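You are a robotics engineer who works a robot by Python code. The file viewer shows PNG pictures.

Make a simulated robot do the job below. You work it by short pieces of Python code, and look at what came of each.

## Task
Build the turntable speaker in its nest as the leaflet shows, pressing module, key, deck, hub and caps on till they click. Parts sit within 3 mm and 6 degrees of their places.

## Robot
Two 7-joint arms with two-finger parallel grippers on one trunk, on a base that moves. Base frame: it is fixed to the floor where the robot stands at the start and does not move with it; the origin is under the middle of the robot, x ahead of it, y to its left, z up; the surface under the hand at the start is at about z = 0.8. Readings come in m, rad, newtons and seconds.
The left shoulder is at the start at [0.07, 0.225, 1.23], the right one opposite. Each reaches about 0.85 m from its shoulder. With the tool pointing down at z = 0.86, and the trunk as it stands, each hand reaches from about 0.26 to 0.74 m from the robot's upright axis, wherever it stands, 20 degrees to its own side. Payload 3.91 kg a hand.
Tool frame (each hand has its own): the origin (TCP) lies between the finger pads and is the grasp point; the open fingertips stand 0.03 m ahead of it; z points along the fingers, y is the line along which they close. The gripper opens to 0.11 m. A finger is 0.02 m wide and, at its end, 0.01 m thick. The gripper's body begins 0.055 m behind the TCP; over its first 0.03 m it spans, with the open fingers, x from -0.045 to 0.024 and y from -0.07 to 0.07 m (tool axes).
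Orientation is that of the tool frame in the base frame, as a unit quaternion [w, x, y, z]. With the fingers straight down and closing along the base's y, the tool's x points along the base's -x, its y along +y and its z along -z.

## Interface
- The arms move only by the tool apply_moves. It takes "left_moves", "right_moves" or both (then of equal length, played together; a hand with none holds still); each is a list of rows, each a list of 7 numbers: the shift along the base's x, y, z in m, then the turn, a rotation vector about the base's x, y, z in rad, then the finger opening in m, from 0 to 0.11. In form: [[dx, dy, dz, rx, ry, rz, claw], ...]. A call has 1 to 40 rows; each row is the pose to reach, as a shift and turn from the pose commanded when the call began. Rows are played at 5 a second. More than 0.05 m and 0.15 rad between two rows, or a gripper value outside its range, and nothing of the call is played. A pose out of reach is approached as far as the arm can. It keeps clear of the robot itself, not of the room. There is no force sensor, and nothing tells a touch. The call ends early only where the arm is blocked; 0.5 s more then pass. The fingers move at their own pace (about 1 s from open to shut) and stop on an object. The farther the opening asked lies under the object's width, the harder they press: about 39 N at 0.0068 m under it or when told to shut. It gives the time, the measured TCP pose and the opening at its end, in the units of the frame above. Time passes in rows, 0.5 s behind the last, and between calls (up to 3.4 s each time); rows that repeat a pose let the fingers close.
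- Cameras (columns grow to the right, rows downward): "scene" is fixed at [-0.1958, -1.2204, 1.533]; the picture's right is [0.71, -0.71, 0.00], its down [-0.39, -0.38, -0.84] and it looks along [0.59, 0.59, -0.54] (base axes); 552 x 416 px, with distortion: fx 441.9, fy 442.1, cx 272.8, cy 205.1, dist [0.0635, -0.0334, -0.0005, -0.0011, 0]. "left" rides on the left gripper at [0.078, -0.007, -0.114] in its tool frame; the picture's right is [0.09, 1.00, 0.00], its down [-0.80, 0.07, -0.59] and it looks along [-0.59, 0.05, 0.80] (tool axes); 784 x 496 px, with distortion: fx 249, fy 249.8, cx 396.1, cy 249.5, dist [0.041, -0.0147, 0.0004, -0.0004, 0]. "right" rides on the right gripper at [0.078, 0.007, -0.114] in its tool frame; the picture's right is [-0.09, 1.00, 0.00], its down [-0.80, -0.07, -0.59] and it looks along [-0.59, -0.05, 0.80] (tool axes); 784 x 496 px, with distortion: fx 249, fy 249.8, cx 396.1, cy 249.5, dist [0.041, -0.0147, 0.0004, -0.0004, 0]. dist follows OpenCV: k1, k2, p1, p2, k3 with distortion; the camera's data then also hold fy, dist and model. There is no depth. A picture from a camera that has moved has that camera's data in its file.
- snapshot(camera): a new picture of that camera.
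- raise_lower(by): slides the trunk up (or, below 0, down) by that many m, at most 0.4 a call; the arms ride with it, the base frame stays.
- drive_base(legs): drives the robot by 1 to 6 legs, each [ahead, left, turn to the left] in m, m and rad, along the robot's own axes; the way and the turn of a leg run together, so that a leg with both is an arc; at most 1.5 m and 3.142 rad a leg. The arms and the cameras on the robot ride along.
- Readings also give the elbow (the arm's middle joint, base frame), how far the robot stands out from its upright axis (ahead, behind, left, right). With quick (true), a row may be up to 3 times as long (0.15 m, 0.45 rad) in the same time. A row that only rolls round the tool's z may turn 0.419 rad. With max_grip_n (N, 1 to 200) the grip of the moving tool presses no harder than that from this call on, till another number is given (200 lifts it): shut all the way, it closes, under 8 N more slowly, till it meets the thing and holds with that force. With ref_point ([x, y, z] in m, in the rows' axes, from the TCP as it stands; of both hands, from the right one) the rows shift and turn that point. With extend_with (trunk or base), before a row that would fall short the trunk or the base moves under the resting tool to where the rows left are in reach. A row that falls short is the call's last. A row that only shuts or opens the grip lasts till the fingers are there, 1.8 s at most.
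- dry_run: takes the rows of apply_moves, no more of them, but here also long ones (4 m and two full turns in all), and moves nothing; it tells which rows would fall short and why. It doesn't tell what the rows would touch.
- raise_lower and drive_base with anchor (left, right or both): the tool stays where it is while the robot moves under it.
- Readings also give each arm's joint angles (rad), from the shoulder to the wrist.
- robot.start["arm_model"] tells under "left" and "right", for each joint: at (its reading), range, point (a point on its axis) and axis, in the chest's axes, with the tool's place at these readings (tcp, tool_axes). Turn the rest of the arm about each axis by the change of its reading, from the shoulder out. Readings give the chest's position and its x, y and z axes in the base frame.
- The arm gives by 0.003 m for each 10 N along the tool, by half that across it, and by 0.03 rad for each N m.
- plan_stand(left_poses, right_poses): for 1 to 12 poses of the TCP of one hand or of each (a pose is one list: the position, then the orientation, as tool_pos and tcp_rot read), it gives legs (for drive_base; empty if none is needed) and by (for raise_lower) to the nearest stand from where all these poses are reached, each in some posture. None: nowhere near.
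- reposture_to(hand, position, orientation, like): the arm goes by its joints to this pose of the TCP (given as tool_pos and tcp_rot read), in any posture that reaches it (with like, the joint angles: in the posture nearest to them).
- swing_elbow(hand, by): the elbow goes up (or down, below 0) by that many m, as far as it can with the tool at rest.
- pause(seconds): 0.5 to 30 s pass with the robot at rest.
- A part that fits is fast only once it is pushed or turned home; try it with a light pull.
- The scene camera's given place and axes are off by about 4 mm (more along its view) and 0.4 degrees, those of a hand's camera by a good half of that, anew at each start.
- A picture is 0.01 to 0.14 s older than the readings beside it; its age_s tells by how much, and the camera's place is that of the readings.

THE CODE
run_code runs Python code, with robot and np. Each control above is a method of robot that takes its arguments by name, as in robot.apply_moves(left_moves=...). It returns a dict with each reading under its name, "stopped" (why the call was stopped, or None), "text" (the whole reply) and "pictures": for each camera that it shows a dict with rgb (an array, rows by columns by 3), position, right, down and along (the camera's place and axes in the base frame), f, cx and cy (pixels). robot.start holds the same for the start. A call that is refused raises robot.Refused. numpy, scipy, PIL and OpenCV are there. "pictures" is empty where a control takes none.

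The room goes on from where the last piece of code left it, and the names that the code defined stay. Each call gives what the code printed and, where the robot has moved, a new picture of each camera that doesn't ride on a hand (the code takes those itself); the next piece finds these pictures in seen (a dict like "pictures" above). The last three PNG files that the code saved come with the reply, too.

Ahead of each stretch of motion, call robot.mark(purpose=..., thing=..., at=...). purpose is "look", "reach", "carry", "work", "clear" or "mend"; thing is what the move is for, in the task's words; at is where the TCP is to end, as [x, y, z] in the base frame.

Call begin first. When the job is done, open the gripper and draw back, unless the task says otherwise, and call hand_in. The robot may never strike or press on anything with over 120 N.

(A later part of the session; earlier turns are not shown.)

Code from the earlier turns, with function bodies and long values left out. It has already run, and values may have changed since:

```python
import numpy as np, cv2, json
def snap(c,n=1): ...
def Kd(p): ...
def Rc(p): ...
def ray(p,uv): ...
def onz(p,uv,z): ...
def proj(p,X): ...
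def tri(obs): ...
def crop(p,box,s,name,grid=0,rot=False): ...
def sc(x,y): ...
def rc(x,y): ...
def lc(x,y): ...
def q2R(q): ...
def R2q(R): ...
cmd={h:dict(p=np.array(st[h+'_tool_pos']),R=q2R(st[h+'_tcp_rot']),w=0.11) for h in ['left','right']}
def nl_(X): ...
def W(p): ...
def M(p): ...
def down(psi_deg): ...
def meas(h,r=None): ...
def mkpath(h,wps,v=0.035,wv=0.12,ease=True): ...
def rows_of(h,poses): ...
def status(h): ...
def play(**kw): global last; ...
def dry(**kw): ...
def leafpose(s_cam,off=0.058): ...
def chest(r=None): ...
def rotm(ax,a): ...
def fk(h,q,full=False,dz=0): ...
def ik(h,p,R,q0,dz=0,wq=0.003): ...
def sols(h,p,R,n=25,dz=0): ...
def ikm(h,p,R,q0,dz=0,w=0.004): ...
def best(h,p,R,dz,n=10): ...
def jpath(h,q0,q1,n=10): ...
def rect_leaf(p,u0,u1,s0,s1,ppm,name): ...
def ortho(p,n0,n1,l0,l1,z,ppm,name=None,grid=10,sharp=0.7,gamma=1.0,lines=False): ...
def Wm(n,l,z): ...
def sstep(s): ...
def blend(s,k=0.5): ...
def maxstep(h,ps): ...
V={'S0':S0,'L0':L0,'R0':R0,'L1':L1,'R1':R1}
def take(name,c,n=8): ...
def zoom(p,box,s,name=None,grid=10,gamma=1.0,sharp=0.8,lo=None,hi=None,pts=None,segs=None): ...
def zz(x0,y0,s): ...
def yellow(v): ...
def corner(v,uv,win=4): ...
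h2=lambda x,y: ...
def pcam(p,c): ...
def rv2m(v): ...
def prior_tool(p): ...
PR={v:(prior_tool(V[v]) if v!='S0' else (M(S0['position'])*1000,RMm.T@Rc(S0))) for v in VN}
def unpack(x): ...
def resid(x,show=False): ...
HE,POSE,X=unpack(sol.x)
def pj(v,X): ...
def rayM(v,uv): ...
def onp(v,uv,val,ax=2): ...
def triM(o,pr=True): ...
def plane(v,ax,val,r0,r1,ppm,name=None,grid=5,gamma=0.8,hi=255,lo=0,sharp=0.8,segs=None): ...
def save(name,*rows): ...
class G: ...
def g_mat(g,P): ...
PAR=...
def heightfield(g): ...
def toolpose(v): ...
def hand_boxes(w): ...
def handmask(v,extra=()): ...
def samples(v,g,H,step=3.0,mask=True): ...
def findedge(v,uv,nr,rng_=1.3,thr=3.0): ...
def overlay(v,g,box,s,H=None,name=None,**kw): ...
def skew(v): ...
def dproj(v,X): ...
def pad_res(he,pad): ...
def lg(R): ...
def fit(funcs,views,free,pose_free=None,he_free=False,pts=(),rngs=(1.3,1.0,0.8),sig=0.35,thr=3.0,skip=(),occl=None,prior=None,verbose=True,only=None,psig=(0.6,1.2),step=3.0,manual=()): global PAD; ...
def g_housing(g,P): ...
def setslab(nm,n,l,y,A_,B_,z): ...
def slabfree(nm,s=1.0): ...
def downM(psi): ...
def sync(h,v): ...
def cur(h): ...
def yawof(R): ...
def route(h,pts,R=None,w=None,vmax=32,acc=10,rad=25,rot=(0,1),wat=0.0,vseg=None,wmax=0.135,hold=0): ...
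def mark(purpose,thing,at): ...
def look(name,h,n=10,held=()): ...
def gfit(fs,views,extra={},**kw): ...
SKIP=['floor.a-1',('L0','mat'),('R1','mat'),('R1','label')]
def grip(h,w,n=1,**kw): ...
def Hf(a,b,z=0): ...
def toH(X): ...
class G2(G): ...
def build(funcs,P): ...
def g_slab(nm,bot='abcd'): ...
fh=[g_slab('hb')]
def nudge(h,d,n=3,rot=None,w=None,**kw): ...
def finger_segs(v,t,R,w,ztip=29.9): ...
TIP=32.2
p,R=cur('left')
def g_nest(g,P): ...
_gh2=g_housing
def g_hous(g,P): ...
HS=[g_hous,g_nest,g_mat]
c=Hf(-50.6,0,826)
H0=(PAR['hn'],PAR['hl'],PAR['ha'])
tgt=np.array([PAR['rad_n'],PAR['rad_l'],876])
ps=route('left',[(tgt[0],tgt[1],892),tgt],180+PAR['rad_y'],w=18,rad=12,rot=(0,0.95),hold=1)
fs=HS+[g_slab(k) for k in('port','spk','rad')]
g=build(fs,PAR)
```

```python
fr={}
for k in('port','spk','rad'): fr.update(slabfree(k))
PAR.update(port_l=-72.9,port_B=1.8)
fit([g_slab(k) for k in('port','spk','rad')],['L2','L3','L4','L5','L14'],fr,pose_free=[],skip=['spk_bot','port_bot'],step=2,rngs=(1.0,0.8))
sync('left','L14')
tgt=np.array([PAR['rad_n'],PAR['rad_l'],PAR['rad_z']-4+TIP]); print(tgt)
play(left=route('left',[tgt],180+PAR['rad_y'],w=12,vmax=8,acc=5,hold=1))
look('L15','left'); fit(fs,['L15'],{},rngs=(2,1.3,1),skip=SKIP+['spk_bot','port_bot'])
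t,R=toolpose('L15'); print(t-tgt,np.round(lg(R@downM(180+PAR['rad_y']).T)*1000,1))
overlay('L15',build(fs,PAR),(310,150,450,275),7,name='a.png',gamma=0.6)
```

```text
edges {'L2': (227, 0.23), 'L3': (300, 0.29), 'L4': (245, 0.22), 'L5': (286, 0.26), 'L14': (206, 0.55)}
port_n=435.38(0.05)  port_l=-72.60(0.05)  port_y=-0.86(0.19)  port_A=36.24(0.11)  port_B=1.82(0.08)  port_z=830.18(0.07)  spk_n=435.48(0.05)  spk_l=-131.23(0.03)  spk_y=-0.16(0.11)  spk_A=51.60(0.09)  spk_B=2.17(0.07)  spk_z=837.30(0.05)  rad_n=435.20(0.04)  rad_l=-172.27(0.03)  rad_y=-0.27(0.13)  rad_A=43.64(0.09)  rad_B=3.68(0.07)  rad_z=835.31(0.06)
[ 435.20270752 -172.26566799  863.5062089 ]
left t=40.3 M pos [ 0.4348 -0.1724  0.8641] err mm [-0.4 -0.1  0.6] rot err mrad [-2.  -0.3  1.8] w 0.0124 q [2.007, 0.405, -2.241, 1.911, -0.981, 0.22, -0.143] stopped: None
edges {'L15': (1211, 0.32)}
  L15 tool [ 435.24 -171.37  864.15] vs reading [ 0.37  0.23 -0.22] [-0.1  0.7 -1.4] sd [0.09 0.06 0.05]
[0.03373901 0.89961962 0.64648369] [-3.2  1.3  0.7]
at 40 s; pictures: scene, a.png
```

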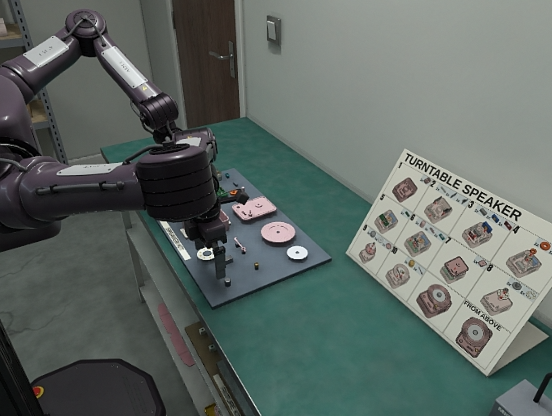

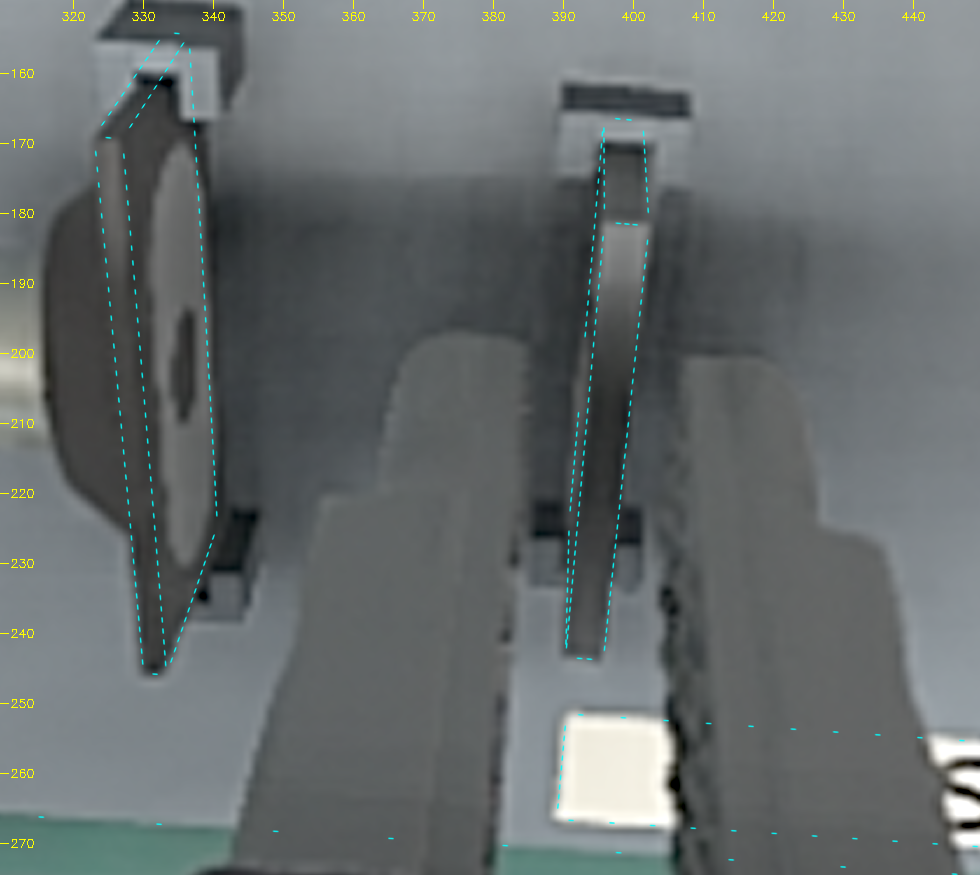

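```python
nudge('left',(0,-0.75,-0.6),n=2); grip('left',1.8)
look('L16','left'); fit(fs,['L16'],{},rngs=(2,1.3,1),skip=SKIP+['spk_bot','port_bot','rad'])
t,R=toolpose('L16'); print(t-tgt,np.round(lg(R@downM(180+PAR['rad_y']).T)*1000,1))
save('a.png',[overlay('L16',build(fs,PAR),(375,155,420,255),10,gamma=0.6),zoom(V['L16'],(375,155,420,255),10,gamma=0.6)])
```

```text
left t=40.8 M pos [ 0.4343 -0.1718  0.863 ] err mm [-0.9  1.2  0.1] rot err mrad [-2.  -0.3  1.8] w 0.0124 q [2.004, 0.401, -2.241, 1.909, -0.981, 0.216, -0.141] stopped: None
left t=41.8 M pos [ 0.4343 -0.1718  0.8634] err mm [-0.9  1.2  0.5] rot err mrad [-7.2 -7.  -0.2] w 0.0029 q [2.004, 0.405, -2.241, 1.915, -0.977, 0.211, -0.14] stopped: None
edges {'L16': (1138, 0.32)}
  L16 tool [ 434.73 -172.53  862.91] vs reading [ 0.14 -0.06  0.07] [ 1.4  2.  -0.6] sd [0.09 0.06 0.05]
[-0.47059654 -0.26890617 -0.59322522] [-6.6 -4.6  0.6]
at 42 s; pictures: scene, a.png
```

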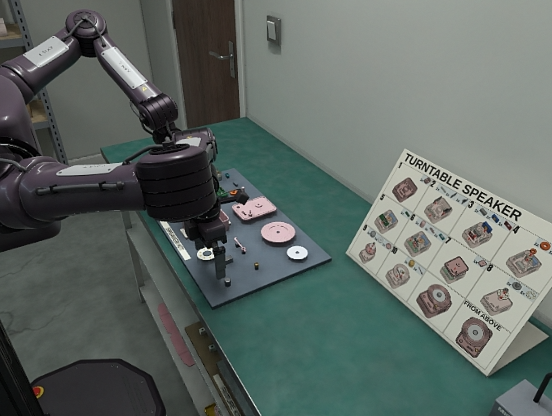

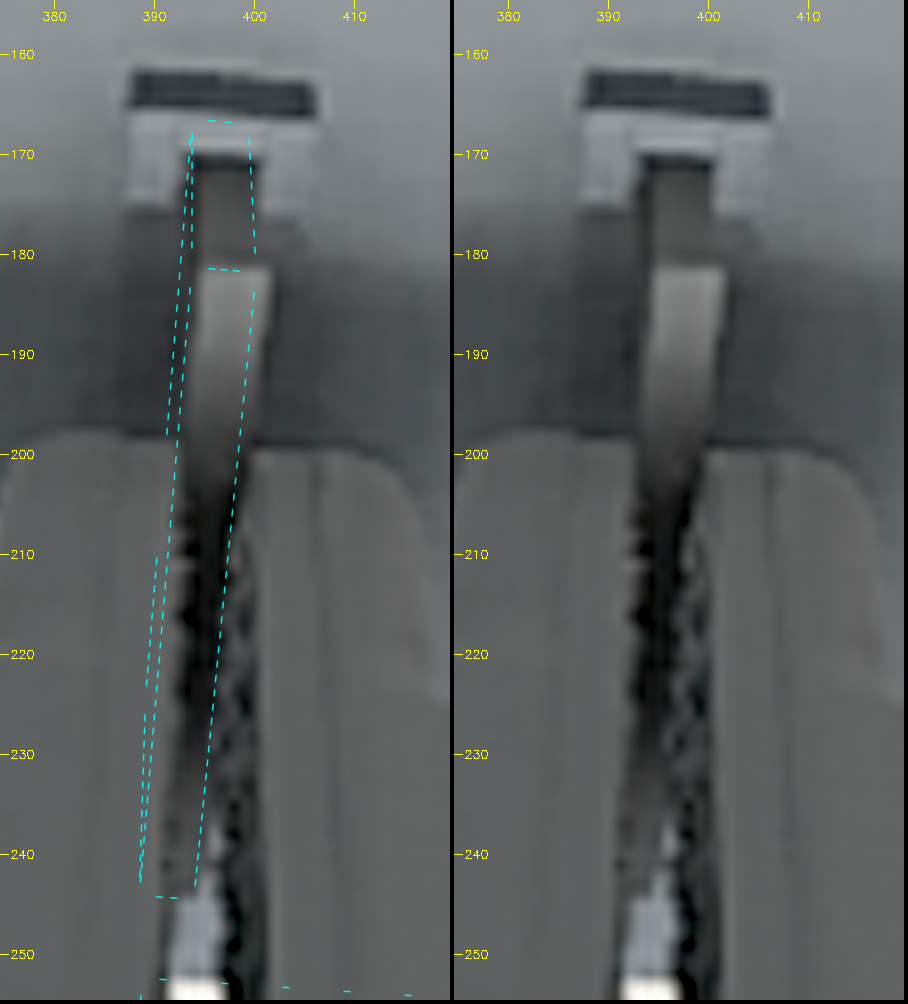

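```python
sync('left','L16'); p,_=cur('left')
tgt=Hf(PAR['ra']-0.45,35.6,889.5)
ps=route('left',[(p[0],p[1],907),(tgt[0],tgt[1],907),tgt],180+PAR['ha'],rad=[14,5],rot=(0.25,0.8),vseg=[12,25,8],hold=1)
print(len(ps),maxstep('left',ps))
mark('carry','radiator',Hf(PAR['ra'],37.1,878.6)); play(left=ps)
look('L17','left',held=[(-24,24,-3,3,25,54)]); look('R17','right')
HB=HS+[g_slab('bar','')]
fit(HB,['L17'],{},rngs=(2,1.3,1),skip=SKIP+['bar_v']); V['R17']['others']=[(*toolpose('L17'),3.2)]
fit(HB,['R17'],{},rngs=(2,1.3,1),skip=SKIP+['bar_v'])
def carry_slab(nm,v0,v1,dst='hb'):
    """move slab nm (as seen when the tool was at view v0) along with the tool to view v1"""
    t0,Ra=toolpose(v0); t1,Rb=toolpose(v1); D=Rb@Ra.T
    c=t1+D@(np.array([PAR[nm+'_n'],PAR[nm+'_l'],PAR[nm+'_z']])-t0); y=np.radians(PAR[nm+'_y']); ta,tb=np.radians([PAR.get(nm+'_ta',0),PAR.get(nm+'_tb',0)])
    ax=D@np.array([np.cos(y),np.sin(y),ta]); bx=D@np.array([-np.sin(y),np.cos(y),tb])
    H_=PAR.get(nm+'_H',PAR[nm+'_z']-PAR['zm'])
    setslab(dst,c[0],c[1],np.degrees(np.arctan2(ax[1],ax[0])),PAR[nm+'_A'],PAR[nm+'_B'],c[2]); PAR.update({dst+'_H':H_,dst+'_ta':np.degrees(ax[2]),dst+'_tb':np.degrees(bx[2])})
def rep(nm='hb'):
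    g=G2(); z=PAR[nm+'_z']; g.frame(PAR[nm+'_n'],PAR[nm+'_l'],PAR[nm+'_y'],PAR[nm+'_ta'],PAR[nm+'_tb'],z)
    top=toH(g.T(0,0,z)); bot=toH(g.T(0,0,z-PAR[nm+'_H'])); print('top',np.round(top,2),'bottom',np.round(bot,2),'yaw rel %.2f ta %.2f tb %.2f'%(PAR[nm+'_y']-PAR['ha'],PAR[nm+'_ta'],PAR[nm+'_tb'])); return top,bot
PAR['rad_B']=3.95; PAR['rad_l']-=0.45
carry_slab('rad','L16','L17'); rep(); V['L17']['held']=()
g=build(fh+HB,PAR); save('a.png',[overlay('L17',g,(370,125,430,255),9,gamma=0.7),zoom(V['L17'],(370,125,430,255),9,gamma=0.7)]); overlay('R17',g,(0,40,120,200),7,name='b.png',gamma=0.7)
```

```text
11 (np.float64(0.02340221021669938), 0.002828233168474076)
left t=44.4 M pos [ 0.4799 -0.2391  0.8899] err mm [ 0.4 -2.2  0.4] rot err mrad [ 4.5 -3.5 -0.3] w 0.0028 q [1.977, 0.187, -2.154, 1.641, -1.047, 0.36, -0.148] stopped: None
edges {'L17': (555, 0.26)}
  L17 tool [ 480.02 -238.36  888.81] vs reading [ 0.49  0.32 -0.46] [1.  0.3 1.2] sd [0.14 0.08 0.11]
edges {'R17': (723, 0.26)}
  R17 tool [ 401.82 -465.53  889.89] vs reading [ 0.18  0.37 -0.21] [-0.4  0.9 -0. ] sd [0.19 0.11 0.1 ]
top [ 10.37  34.36 861.21] bottom [ 10.29  34.67 835.45] yaw rel 0.04 ta -0.17 tb 0.70
at 44 s; pictures: scene, a.png, b.png
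```

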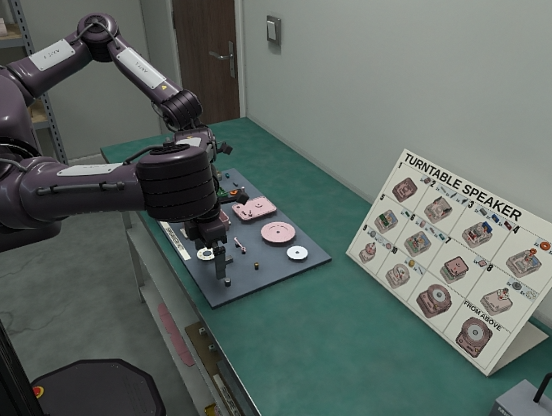

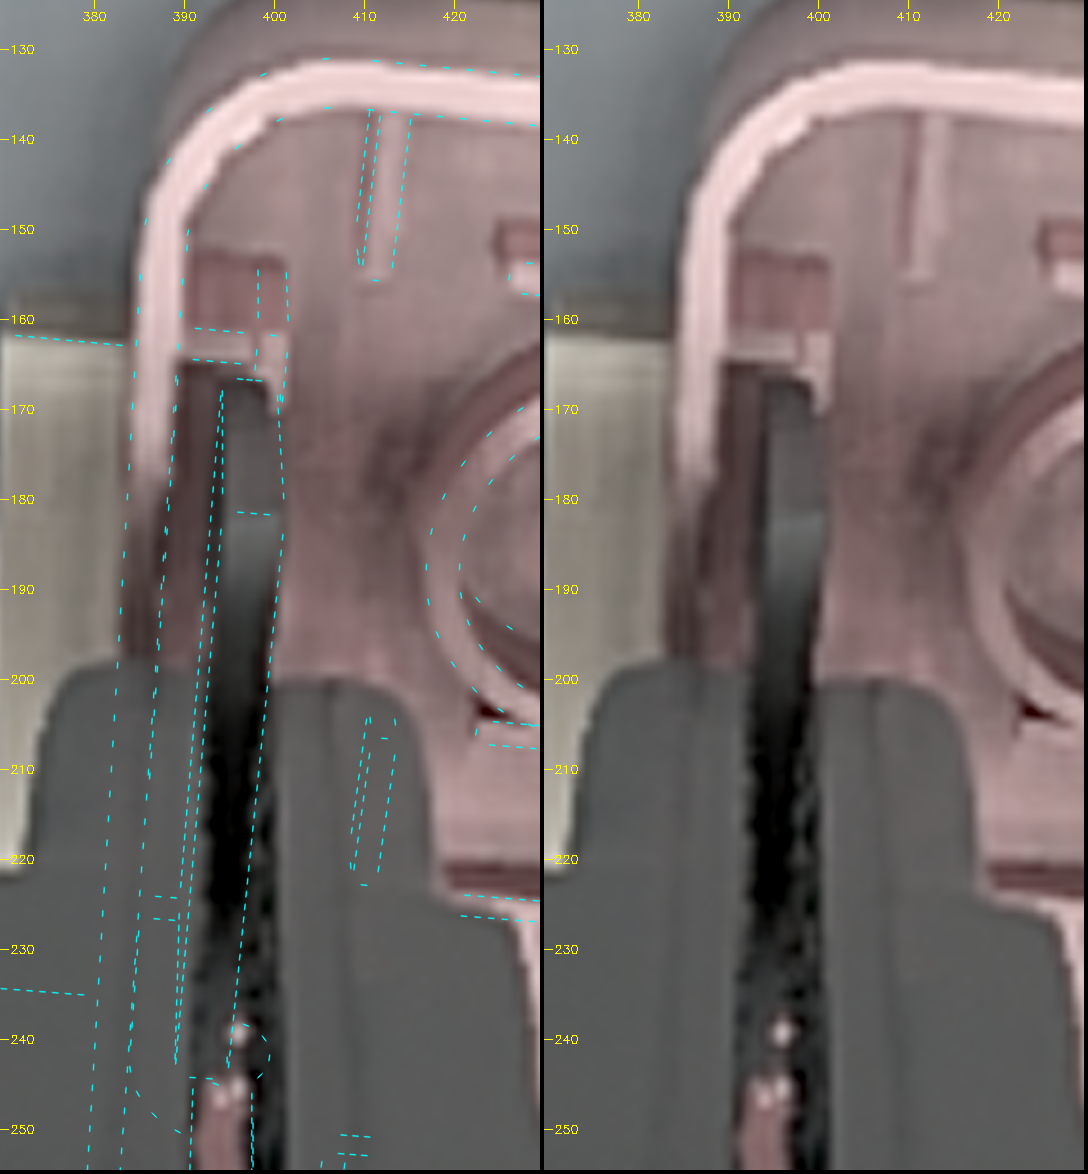

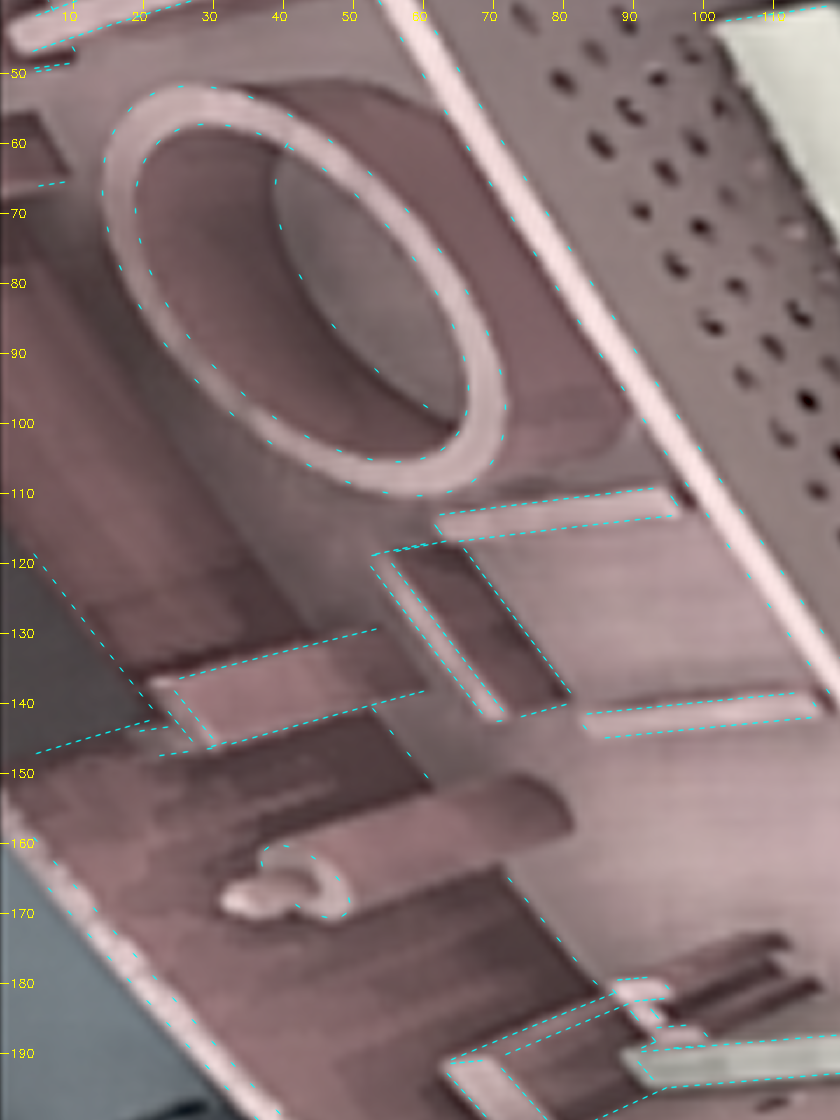

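```python
HF=dict(hb_n=0.5,hb_l=0.5,hb_y=0.5,hb_z=0.3,hb_ta=0.5,hb_tb=1.5)
fit(fh,['L17','R17'],HF,pose_free=[],step=1.5,thr=1.5,occl=HB+fh,rngs=(1,0.8)); top,bot=rep()
def track(h,vold,vnew,scene,held=(),nm='hb',free={},skip=[]):
    look(vnew,h,held=held); fit(scene,[vnew],free,rngs=(2,1.3,1),skip=SKIP+['bar_v']+skip); V[vnew]['held']=()
    if nm: carry_slab(nm,vold,vnew,nm); return rep(nm)
nudge('left',(PAR['ra']-bot[0],37.1-bot[1],-0.5),n=3)
top,bot=track('left','L17','L18',HB,held=[(-24,24,-3,3,25,54)])
g=build(fh+HB,PAR); save('a.png',[overlay('L18',g,(375,145,420,205),14,gamma=0.7),zoom(V['L18'],(375,145,420,205),14,gamma=0.7)])
```

```text
edges {'L17': (53, 0.31), 'R17': (16, 0.51)}
hb_n=480.45(0.13)  hb_l=-238.30(0.15)  hb_y=-0.60(0.39)  hb_z=861.23(0.18)  hb_ta=-0.30(0.32)  hb_tb=1.78(0.34)
top [ 10.41  34.26 861.23] bottom [ 10.28  35.07 835.48] yaw rel -0.35 ta -0.30 tb 1.78
left t=45.0 M pos [ 0.4786 -0.2352  0.8893] err mm [-0.7 -0.2  0.3] rot err mrad [ 4.5 -3.5 -0.3] w 0.0028 q [1.979, 0.194, -2.154, 1.648, -1.049, 0.356, -0.15] stopped: None
edges {'L18': (550, 0.23)}
  L18 tool [ 479.52 -235.99  889.2 ] vs reading [ 0.26 -0.14  0.39] [1.4 0.8 1.4] sd [0.14 0.08 0.11]
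top [  9.92  36.63 861.61] bottom [  9.8   37.43 835.87] yaw rel -0.37 ta -0.28 tb 1.78
at 45 s; pictures: scene, a.png
```

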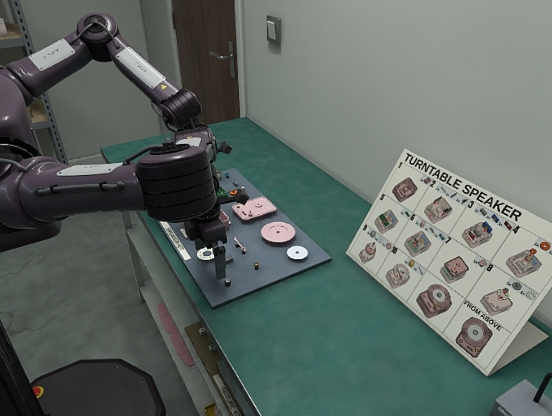

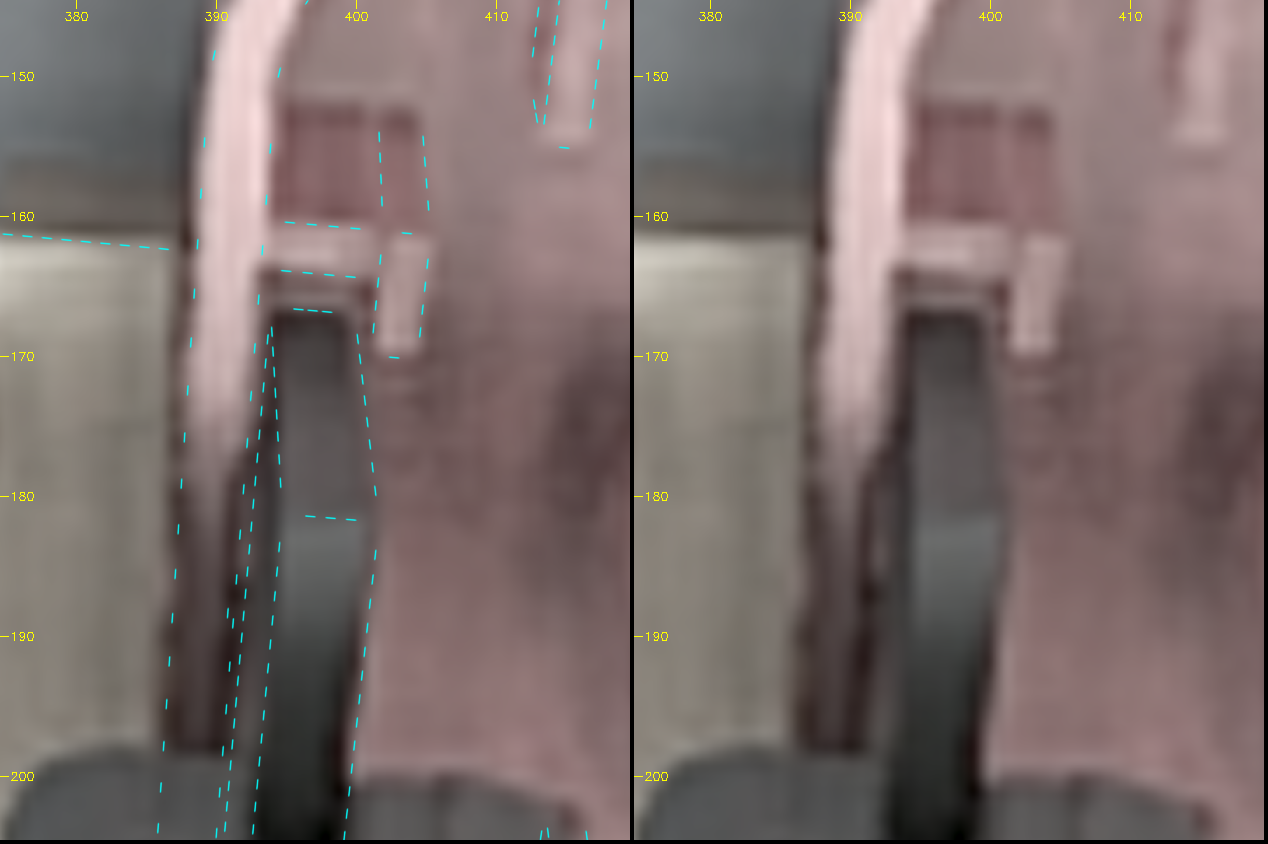

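```python
def slide(h,d,v=3,hold=1,**kw):
    p,R=cmd[h]['p'],cmd[h]['R']; d=W(np.array(d,float)/1000); n=max(1,int(np.ceil(np.linalg.norm(d)*1000/v)))
    ps=[(p+d*blend(i/n,0.3),R,cmd[h]['w']) for i in range(1,n+1)]
    return play(**{h:ps+[ps[-1]]*hold},**kw)
slide('left',(0.1,0,879.1-toolpose('L18')[0][2]),v=2.5)
top,bot=track('left','L18','L19',HB,held=[(-24,24,-3,3,25,54)],free=dict(hn=0.3,hl=0.3,ha=0.2))
g=build(fh+HB,PAR); save('a.png',[overlay('L19',g,(375,145,420,205),14,gamma=0.7),zoom(V['L19'],(375,145,420,205),14,gamma=0.7)])
```

```text
left t=46.3 M pos [ 0.4781 -0.2369  0.8787] err mm [-1.3 -2.  -0.2] rot err mrad [ 4.5 -3.5 -0.3] w 0.0028 q [1.972, 0.182, -2.178, 1.644, -1.019, 0.351, -0.141] stopped: None
edges {'L19': (537, 0.24)}
hn=470.01(0.12)  hl=-272.50(0.12)  ha=-0.26(0.07)
  L19 tool [ 479.65 -236.38  878.75] vs reading [0.72 0.18 0.21] [1.4 0.4 0.7] sd [0.18 0.17 0.12]
top [  9.9   36.23 851.16] bottom [  9.77  37.03 825.42] yaw rel -0.36 ta -0.31 tb 1.79
at 46 s; pictures: scene, a.png
```

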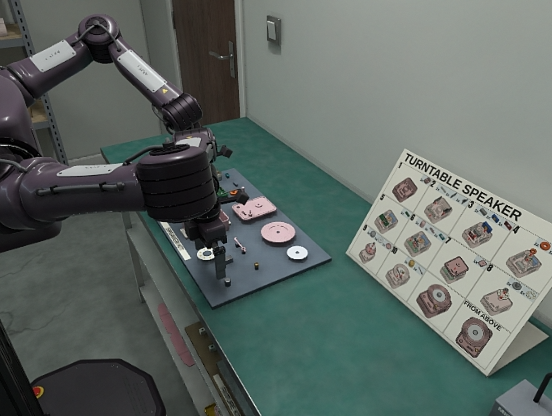

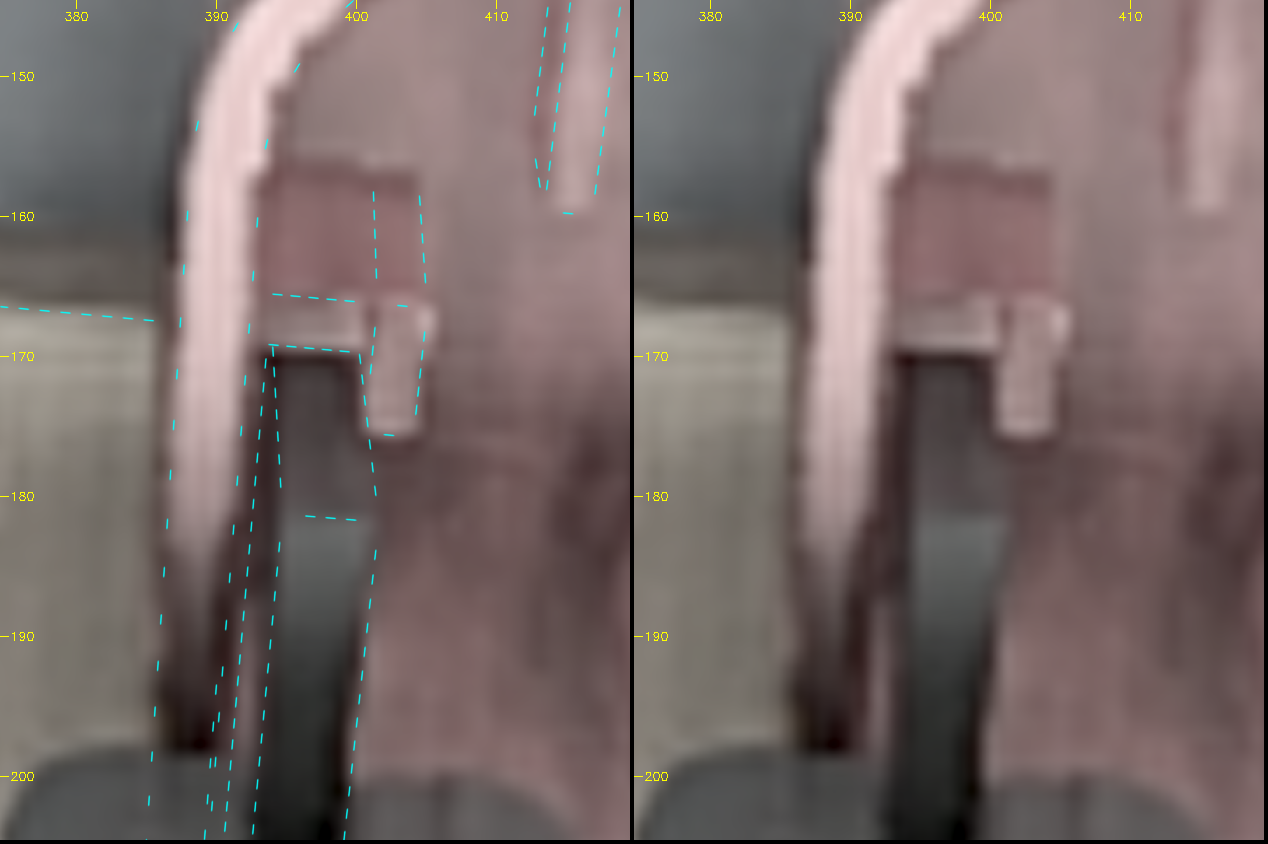

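```python
mark('clear','radiator',cur('left')[0]); grip('left',9)
look('L20','left'); look('R20','right')
c=Hf(PAR['ra'],37.1,839.4); setslab('rad',c[0],c[1],PAR['ha'],43.8,3.95,839.4); PAR.update(rad_H=25.7,rad_ta=0,rad_tb=0)
HB=HS+[g_slab('bar',''),g_slab('rad')]
fit(HB,['L20','R20'],dict(hn=0.3,hl=0.3,ha=0.2,rad_n=0.5,rad_l=0.7,rad_z=1.5),rngs=(2,1.3,1),skip=SKIP+['bar_v']); rep('rad')
g=build(HB,PAR); save('a.png',[overlay('L20',g,(375,145,420,255),9,gamma=0.7),overlay('R20',g,(0,40,120,200),6,gamma=0.7)])
```

```text
left t=47.2 M pos [ 0.4779 -0.2369  0.8783] err mm [-1.5 -2.  -0.6] rot err mrad [ 8.2 -1.  -0.3] w 0.0083 q [1.97, 0.18, -2.178, 1.642, -1.021, 0.351, -0.141] stopped: None
edges {'L20': (600, 0.24), 'R20': (750, 0.26)}
hn=469.85(0.05)  hl=-272.54(0.08)  ha=-0.22(0.05)  rad_n=479.59(0.13)  rad_l=-234.81(0.11)  rad_z=839.64(0.12)
  L20 tool [ 479.36 -236.45  878.38] vs reading [0.64 0.11 0.21] [0.4 0.2 0.6] sd [0.14 0.13 0.11]
  R20 tool [ 401.88 -465.61  889.84] vs reading [ 0.18  0.37 -0.21] [-0.3  0.3 -0.1] sd [0.19 0.13 0.11]
top [  9.59  37.77 839.64] bottom [  9.59  37.77 813.94] yaw rel -0.03 ta 0.00 tb 0.00
at 47 s; pictures: scene, a.png
```

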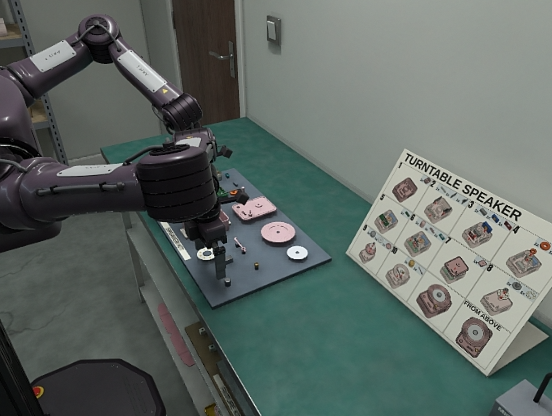

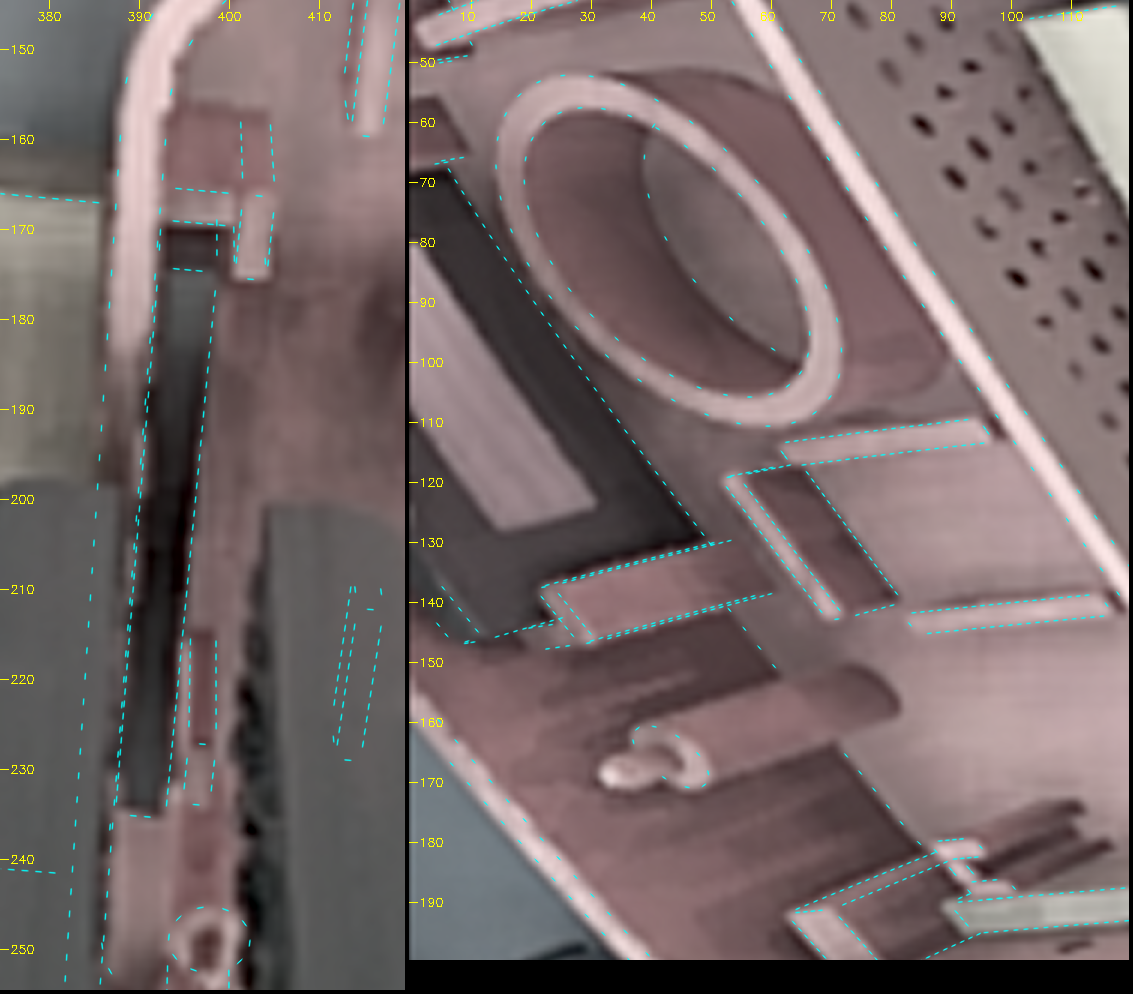

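```python
save('a.png',[zoom(V['L4'],(500,160,585,265),8,gamma=0.55),zoom(V['L5'],(510,165,610,280),7.3,gamma=0.55)],[zoom(V['L14'],(295,140,360,245),8,gamma=0.55),zoom(V['L3'],(155,105,240,210),8,gamma=0.55),zoom(V['L15'],(295,145,355,250),8,gamma=0.55)])
print(POSE['L14'][0],POSE['L4'][0])
print(onp('L14',[(307,191),(318.8,192),(313,179.5),(313,205.5),(329,165),(329,217)],823.5))
```

```text
[ 513.11699485 -167.68055417  984.77398184] [511.47538131 -23.29437354 977.33812718]
[[ 436.36 -112.1   823.5 ]
 [ 436.35 -120.04  823.5 ]
 [ 444.96 -117.16  823.5 ]
 [ 425.62 -114.85  823.5 ]
 [ 455.61 -128.55  823.5 ]
 [ 417.19 -125.42  823.5 ]]
at 47 s; pictures: a.png
```

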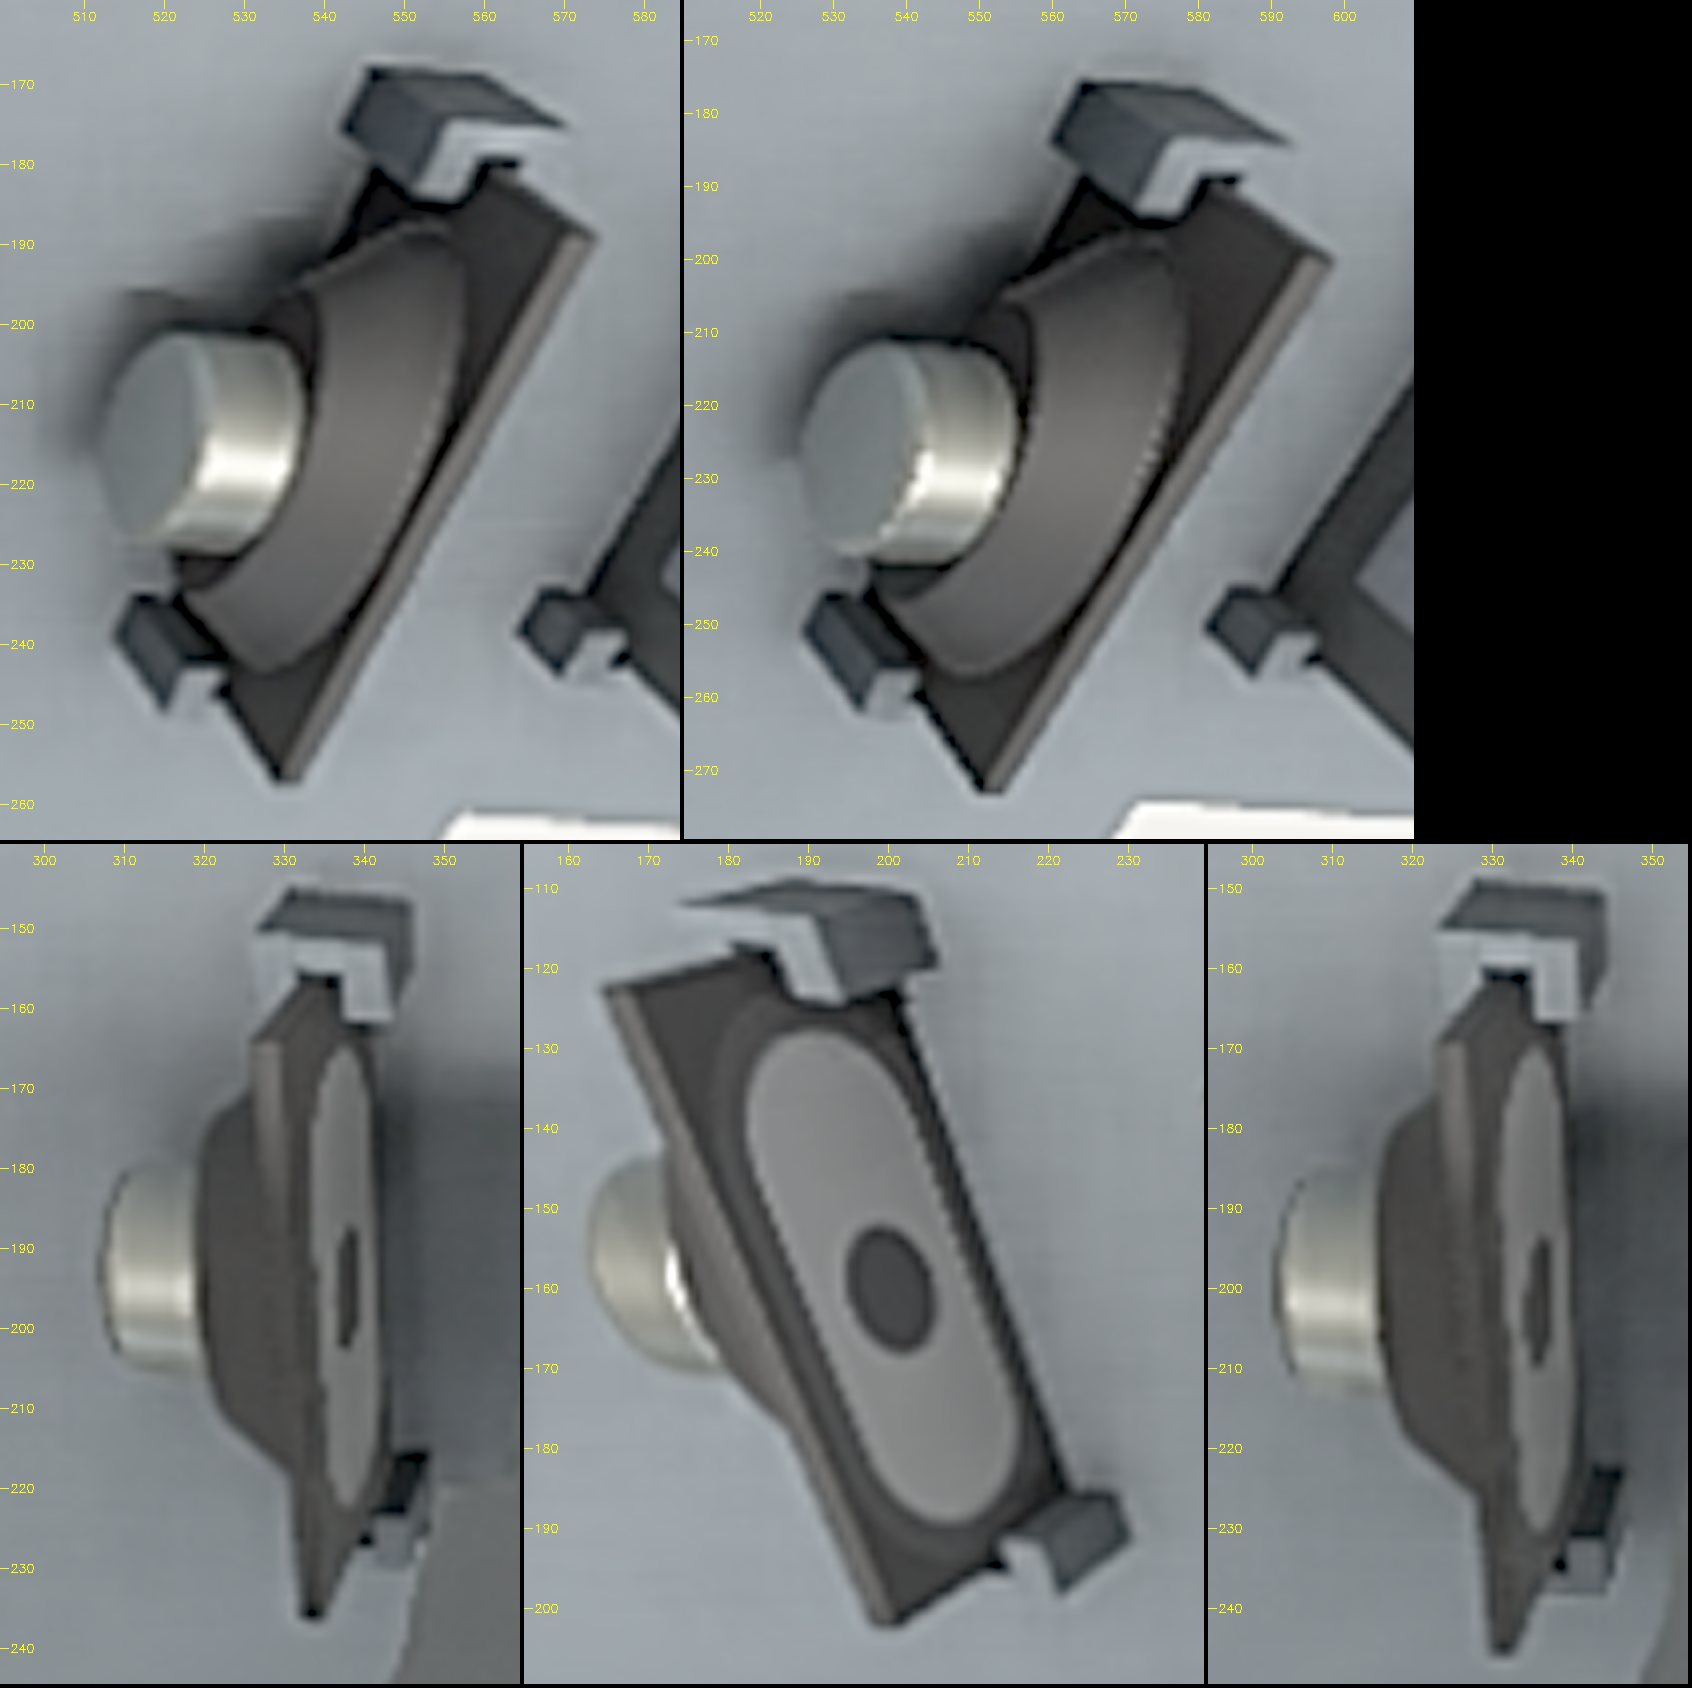

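```python
def g_spk(nm):
    sl=g_slab(nm)
    def f(g,P):
        sl(g,P); zc=P[nm+'_z']-P[nm+'_H']/2; b0=P[nm+'_B']/2
        def ell(name,b,ra,rz,t0=0,t1=180,n=14):
            for t in np.radians(np.linspace(t0,t1,n)):
                c,s_=np.cos(t),np.sin(t); d=np.array([-ra*s_,rz*c]); d=0.5*d/np.linalg.norm(d)
                g.line(nm+name,(ra*c-d[0],b,zc+rz*s_-d[1]),(ra*c+d[0],b,zc+rz*s_+d[1]),True)
        ell('_m1',b0+P['sk_d'],P['sk_r'],P['sk_r'],10,170); ell('_m0',b0+P['sk_c'],P['sk_r'],P['sk_r'],20,160)
    return f
PAR.update(spk_H=27.7,spk_ta=0,spk_tb=-2.5,sk_d=15.5,sk_c=8,sk_r=9)
fk_=[g_spk('spk')]
for rg in ((2.5,2,1.5),(1.2,1)):
    fit(fk_,['L2','L3','L4','L5','L14','L15'],dict(spk_n=1,spk_l=1,spk_y=1,spk_z=1,spk_tb=2,sk_d=1.5,sk_c=1.5,sk_r=1,spk_B=0.3),pose_free=[],step=2,rngs=rg,skip=[('L2','spk_m0'),('L3','spk_m0'),('L14','spk_m0'),('L15','spk_m0'),('L4','spk_bot'),('L5','spk_bot'),('L14','spk_bot'),('L15','spk_bot')])
g=build(fk_,PAR)
save('a.png',[overlay('L4',g,(500,160,585,265),7,gamma=0.55),overlay('L14',g,(295,140,360,245),7,gamma=0.55),overlay('L3',g,(155,105,240,210),7,gamma=0.55)])
```

```text
edges {'L2': (132, 0.27), 'L3': (171, 0.4), 'L4': (130, 0.23), 'L5': (137, 0.21), 'L14': (77, 0.51), 'L15': (82, 0.55)}
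spk_n=435.46(0.03)  spk_l=-131.15(0.03)  spk_y=-0.05(0.08)  spk_z=837.33(0.05)  spk_tb=-2.21(0.19)  sk_d=15.03(0.06)  sk_c=8.32(0.08)  sk_r=9.03(0.06)  spk_B=2.14(0.06)
edges {'L2': (128, 0.26), 'L3': (165, 0.39), 'L4': (123, 0.21), 'L5': (133, 0.18), 'L14': (71, 0.49), 'L15': (78, 0.51)}
spk_n=435.41(0.03)  spk_l=-131.15(0.03)  spk_y=-0.06(0.08)  spk_z=837.34(0.05)  spk_tb=-2.07(0.19)  sk_d=14.93(0.06)  sk_c=8.33(0.08)  sk_r=9.04(0.05)  spk_B=2.15(0.06)
at 47 s; pictures: a.png
```

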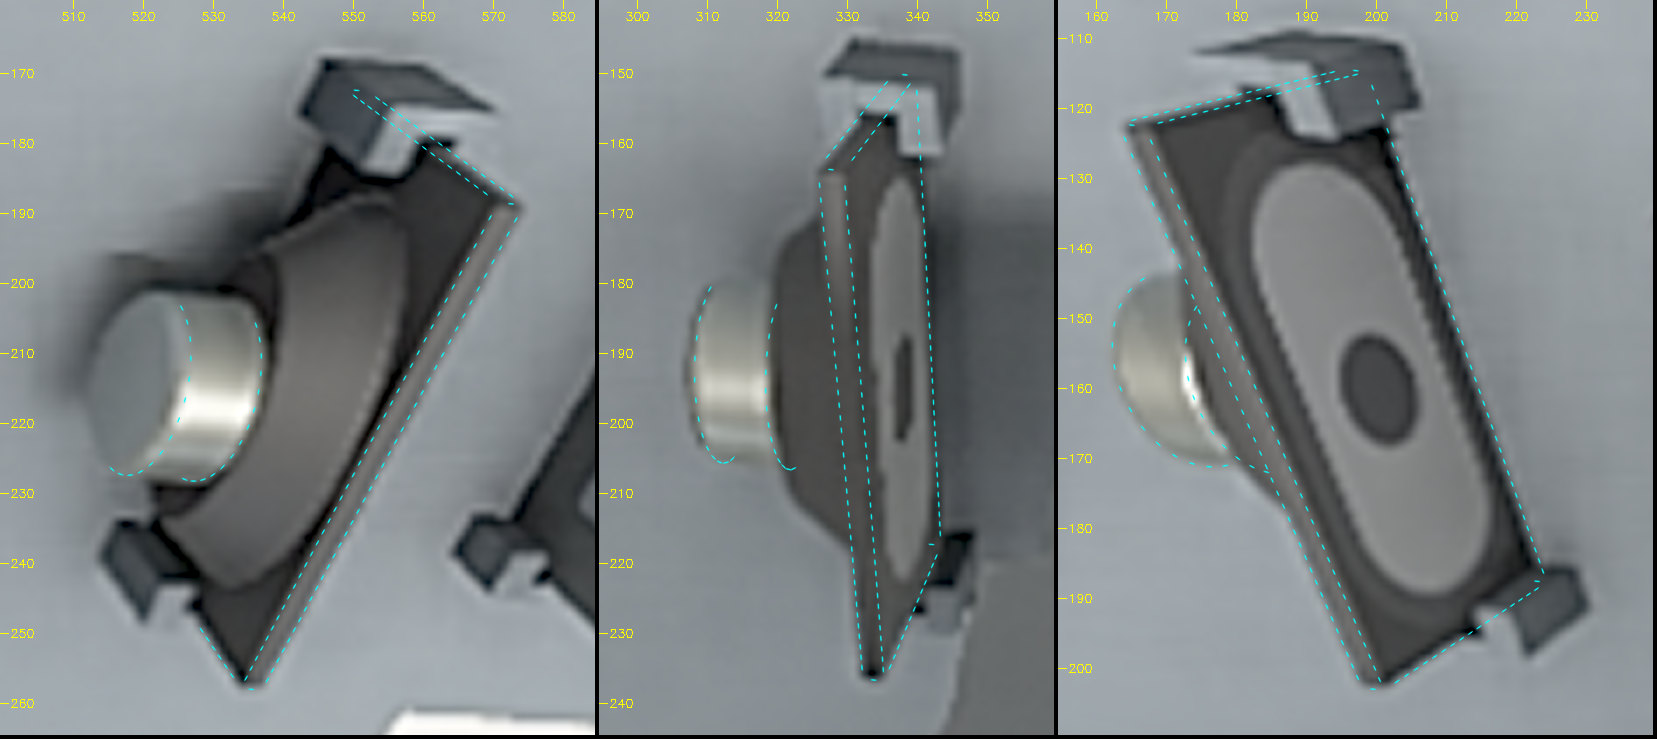

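```python
sync('left','L20'); p,_=cur('left')
tgt=np.array([PAR['spk_n'],-123.9,827+TIP])
mark('reach','speaker',tgt)
ps=route('left',[(p[0],p[1],888),(tgt[0],tgt[1],888),tgt+[0,0,6]],180+PAR['ha'],w=30,wat=0.05,rad=[5,12],vseg=[10,28,10],hold=1); print(len(ps),maxstep('left',ps))
play(left=ps)
look('L21','left'); FS=HB+[g_slab('port'),g_spk('spk')]
fit(FS,['L21'],{},rngs=(2,1.3,1),skip=SKIP+['bar_v','spk_bot','port_bot'])
t,R=toolpose('L21'); print(t-tgt,np.round(lg(R@downM(180+PAR['ha']).T)*1000,1))
overlay('L21',build(FS,PAR),(290,140,460,275),7,name='a.png',gamma=0.6)
```

```text
10 (np.float64(0.025416005366471147), 0.0013505038685196697)
left t=49.9 M pos [ 0.4366 -0.1235  0.8659] err mm [1.2 0.4 0.7] rot err mrad [-3.7 -2.5 -0.9] w 0.0305 q [1.969, 0.59, -2.194, 1.946, -1.084, 0.162, -0.286] stopped: None
edges {'L21': (1023, 0.36)}
  L21 tool [ 436.38 -123.71  865.69] vs reading [-0.21 -0.06  0.21] [ 1.2  0.1 -0.5] sd [0.12 0.08 0.06]
[0.96939804 0.19017    6.48822111] [-3.1 -1.6 -0.8]
at 50 s; pictures: scene, a.png
```

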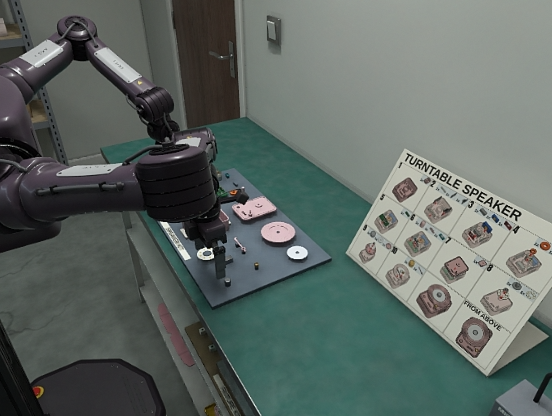

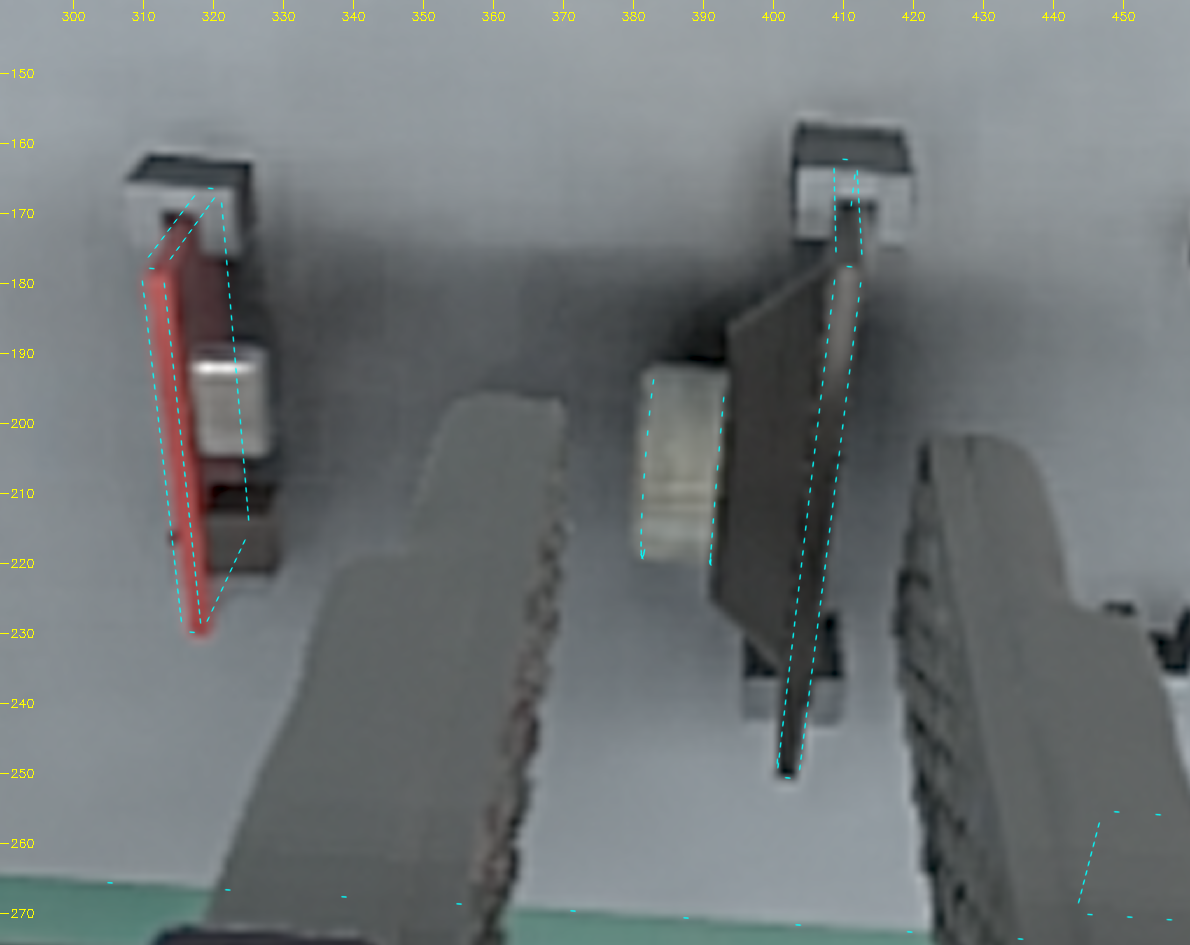

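```python
slide('left',tgt-t,v=3.5,hold=1); grip('left',15.2)
look('L22','left'); fit(FS,['L22'],{},rngs=(2,1.3,1),skip=SKIP+['bar_v','spk','port_bot'])
t,R=toolpose('L22'); print(t-tgt,np.round(lg(R@downM(180+PAR['ha']).T)*1000,1))
save('a.png',[overlay('L22',build(FS,PAR),(360,150,440,265),9,gamma=0.6),zoom(V['L22'],(360,150,440,265),9,gamma=0.6)])
```

```text
left t=50.6 M pos [ 0.4343 -0.1244  0.8591] err mm [-0.1 -0.3  0.4] rot err mrad [-3.7 -2.5 -0.9] w 0.0305 q [1.955, 0.588, -2.199, 1.943, -1.075, 0.148, -0.288] stopped: None
left t=52.5 M pos [ 0.4344 -0.1246  0.8593] err mm [ 0.  -0.5  0.6] rot err mrad [-2.2  1.7 -2.9] w 0.0178 q [1.953, 0.585, -2.197, 1.939, -1.079, 0.154, -0.29] stopped: None
edges {'L22': (905, 0.33)}
  L22 tool [ 435.58 -123.59  859.23] vs reading [0.43 0.02 0.06] [ 1.5 -0.5 -0.1] sd [0.11 0.08 0.06]
[0.16702104 0.30889026 0.03051304] [-1.4  1.8 -1.9]
at 53 s; pictures: scene, a.png
```

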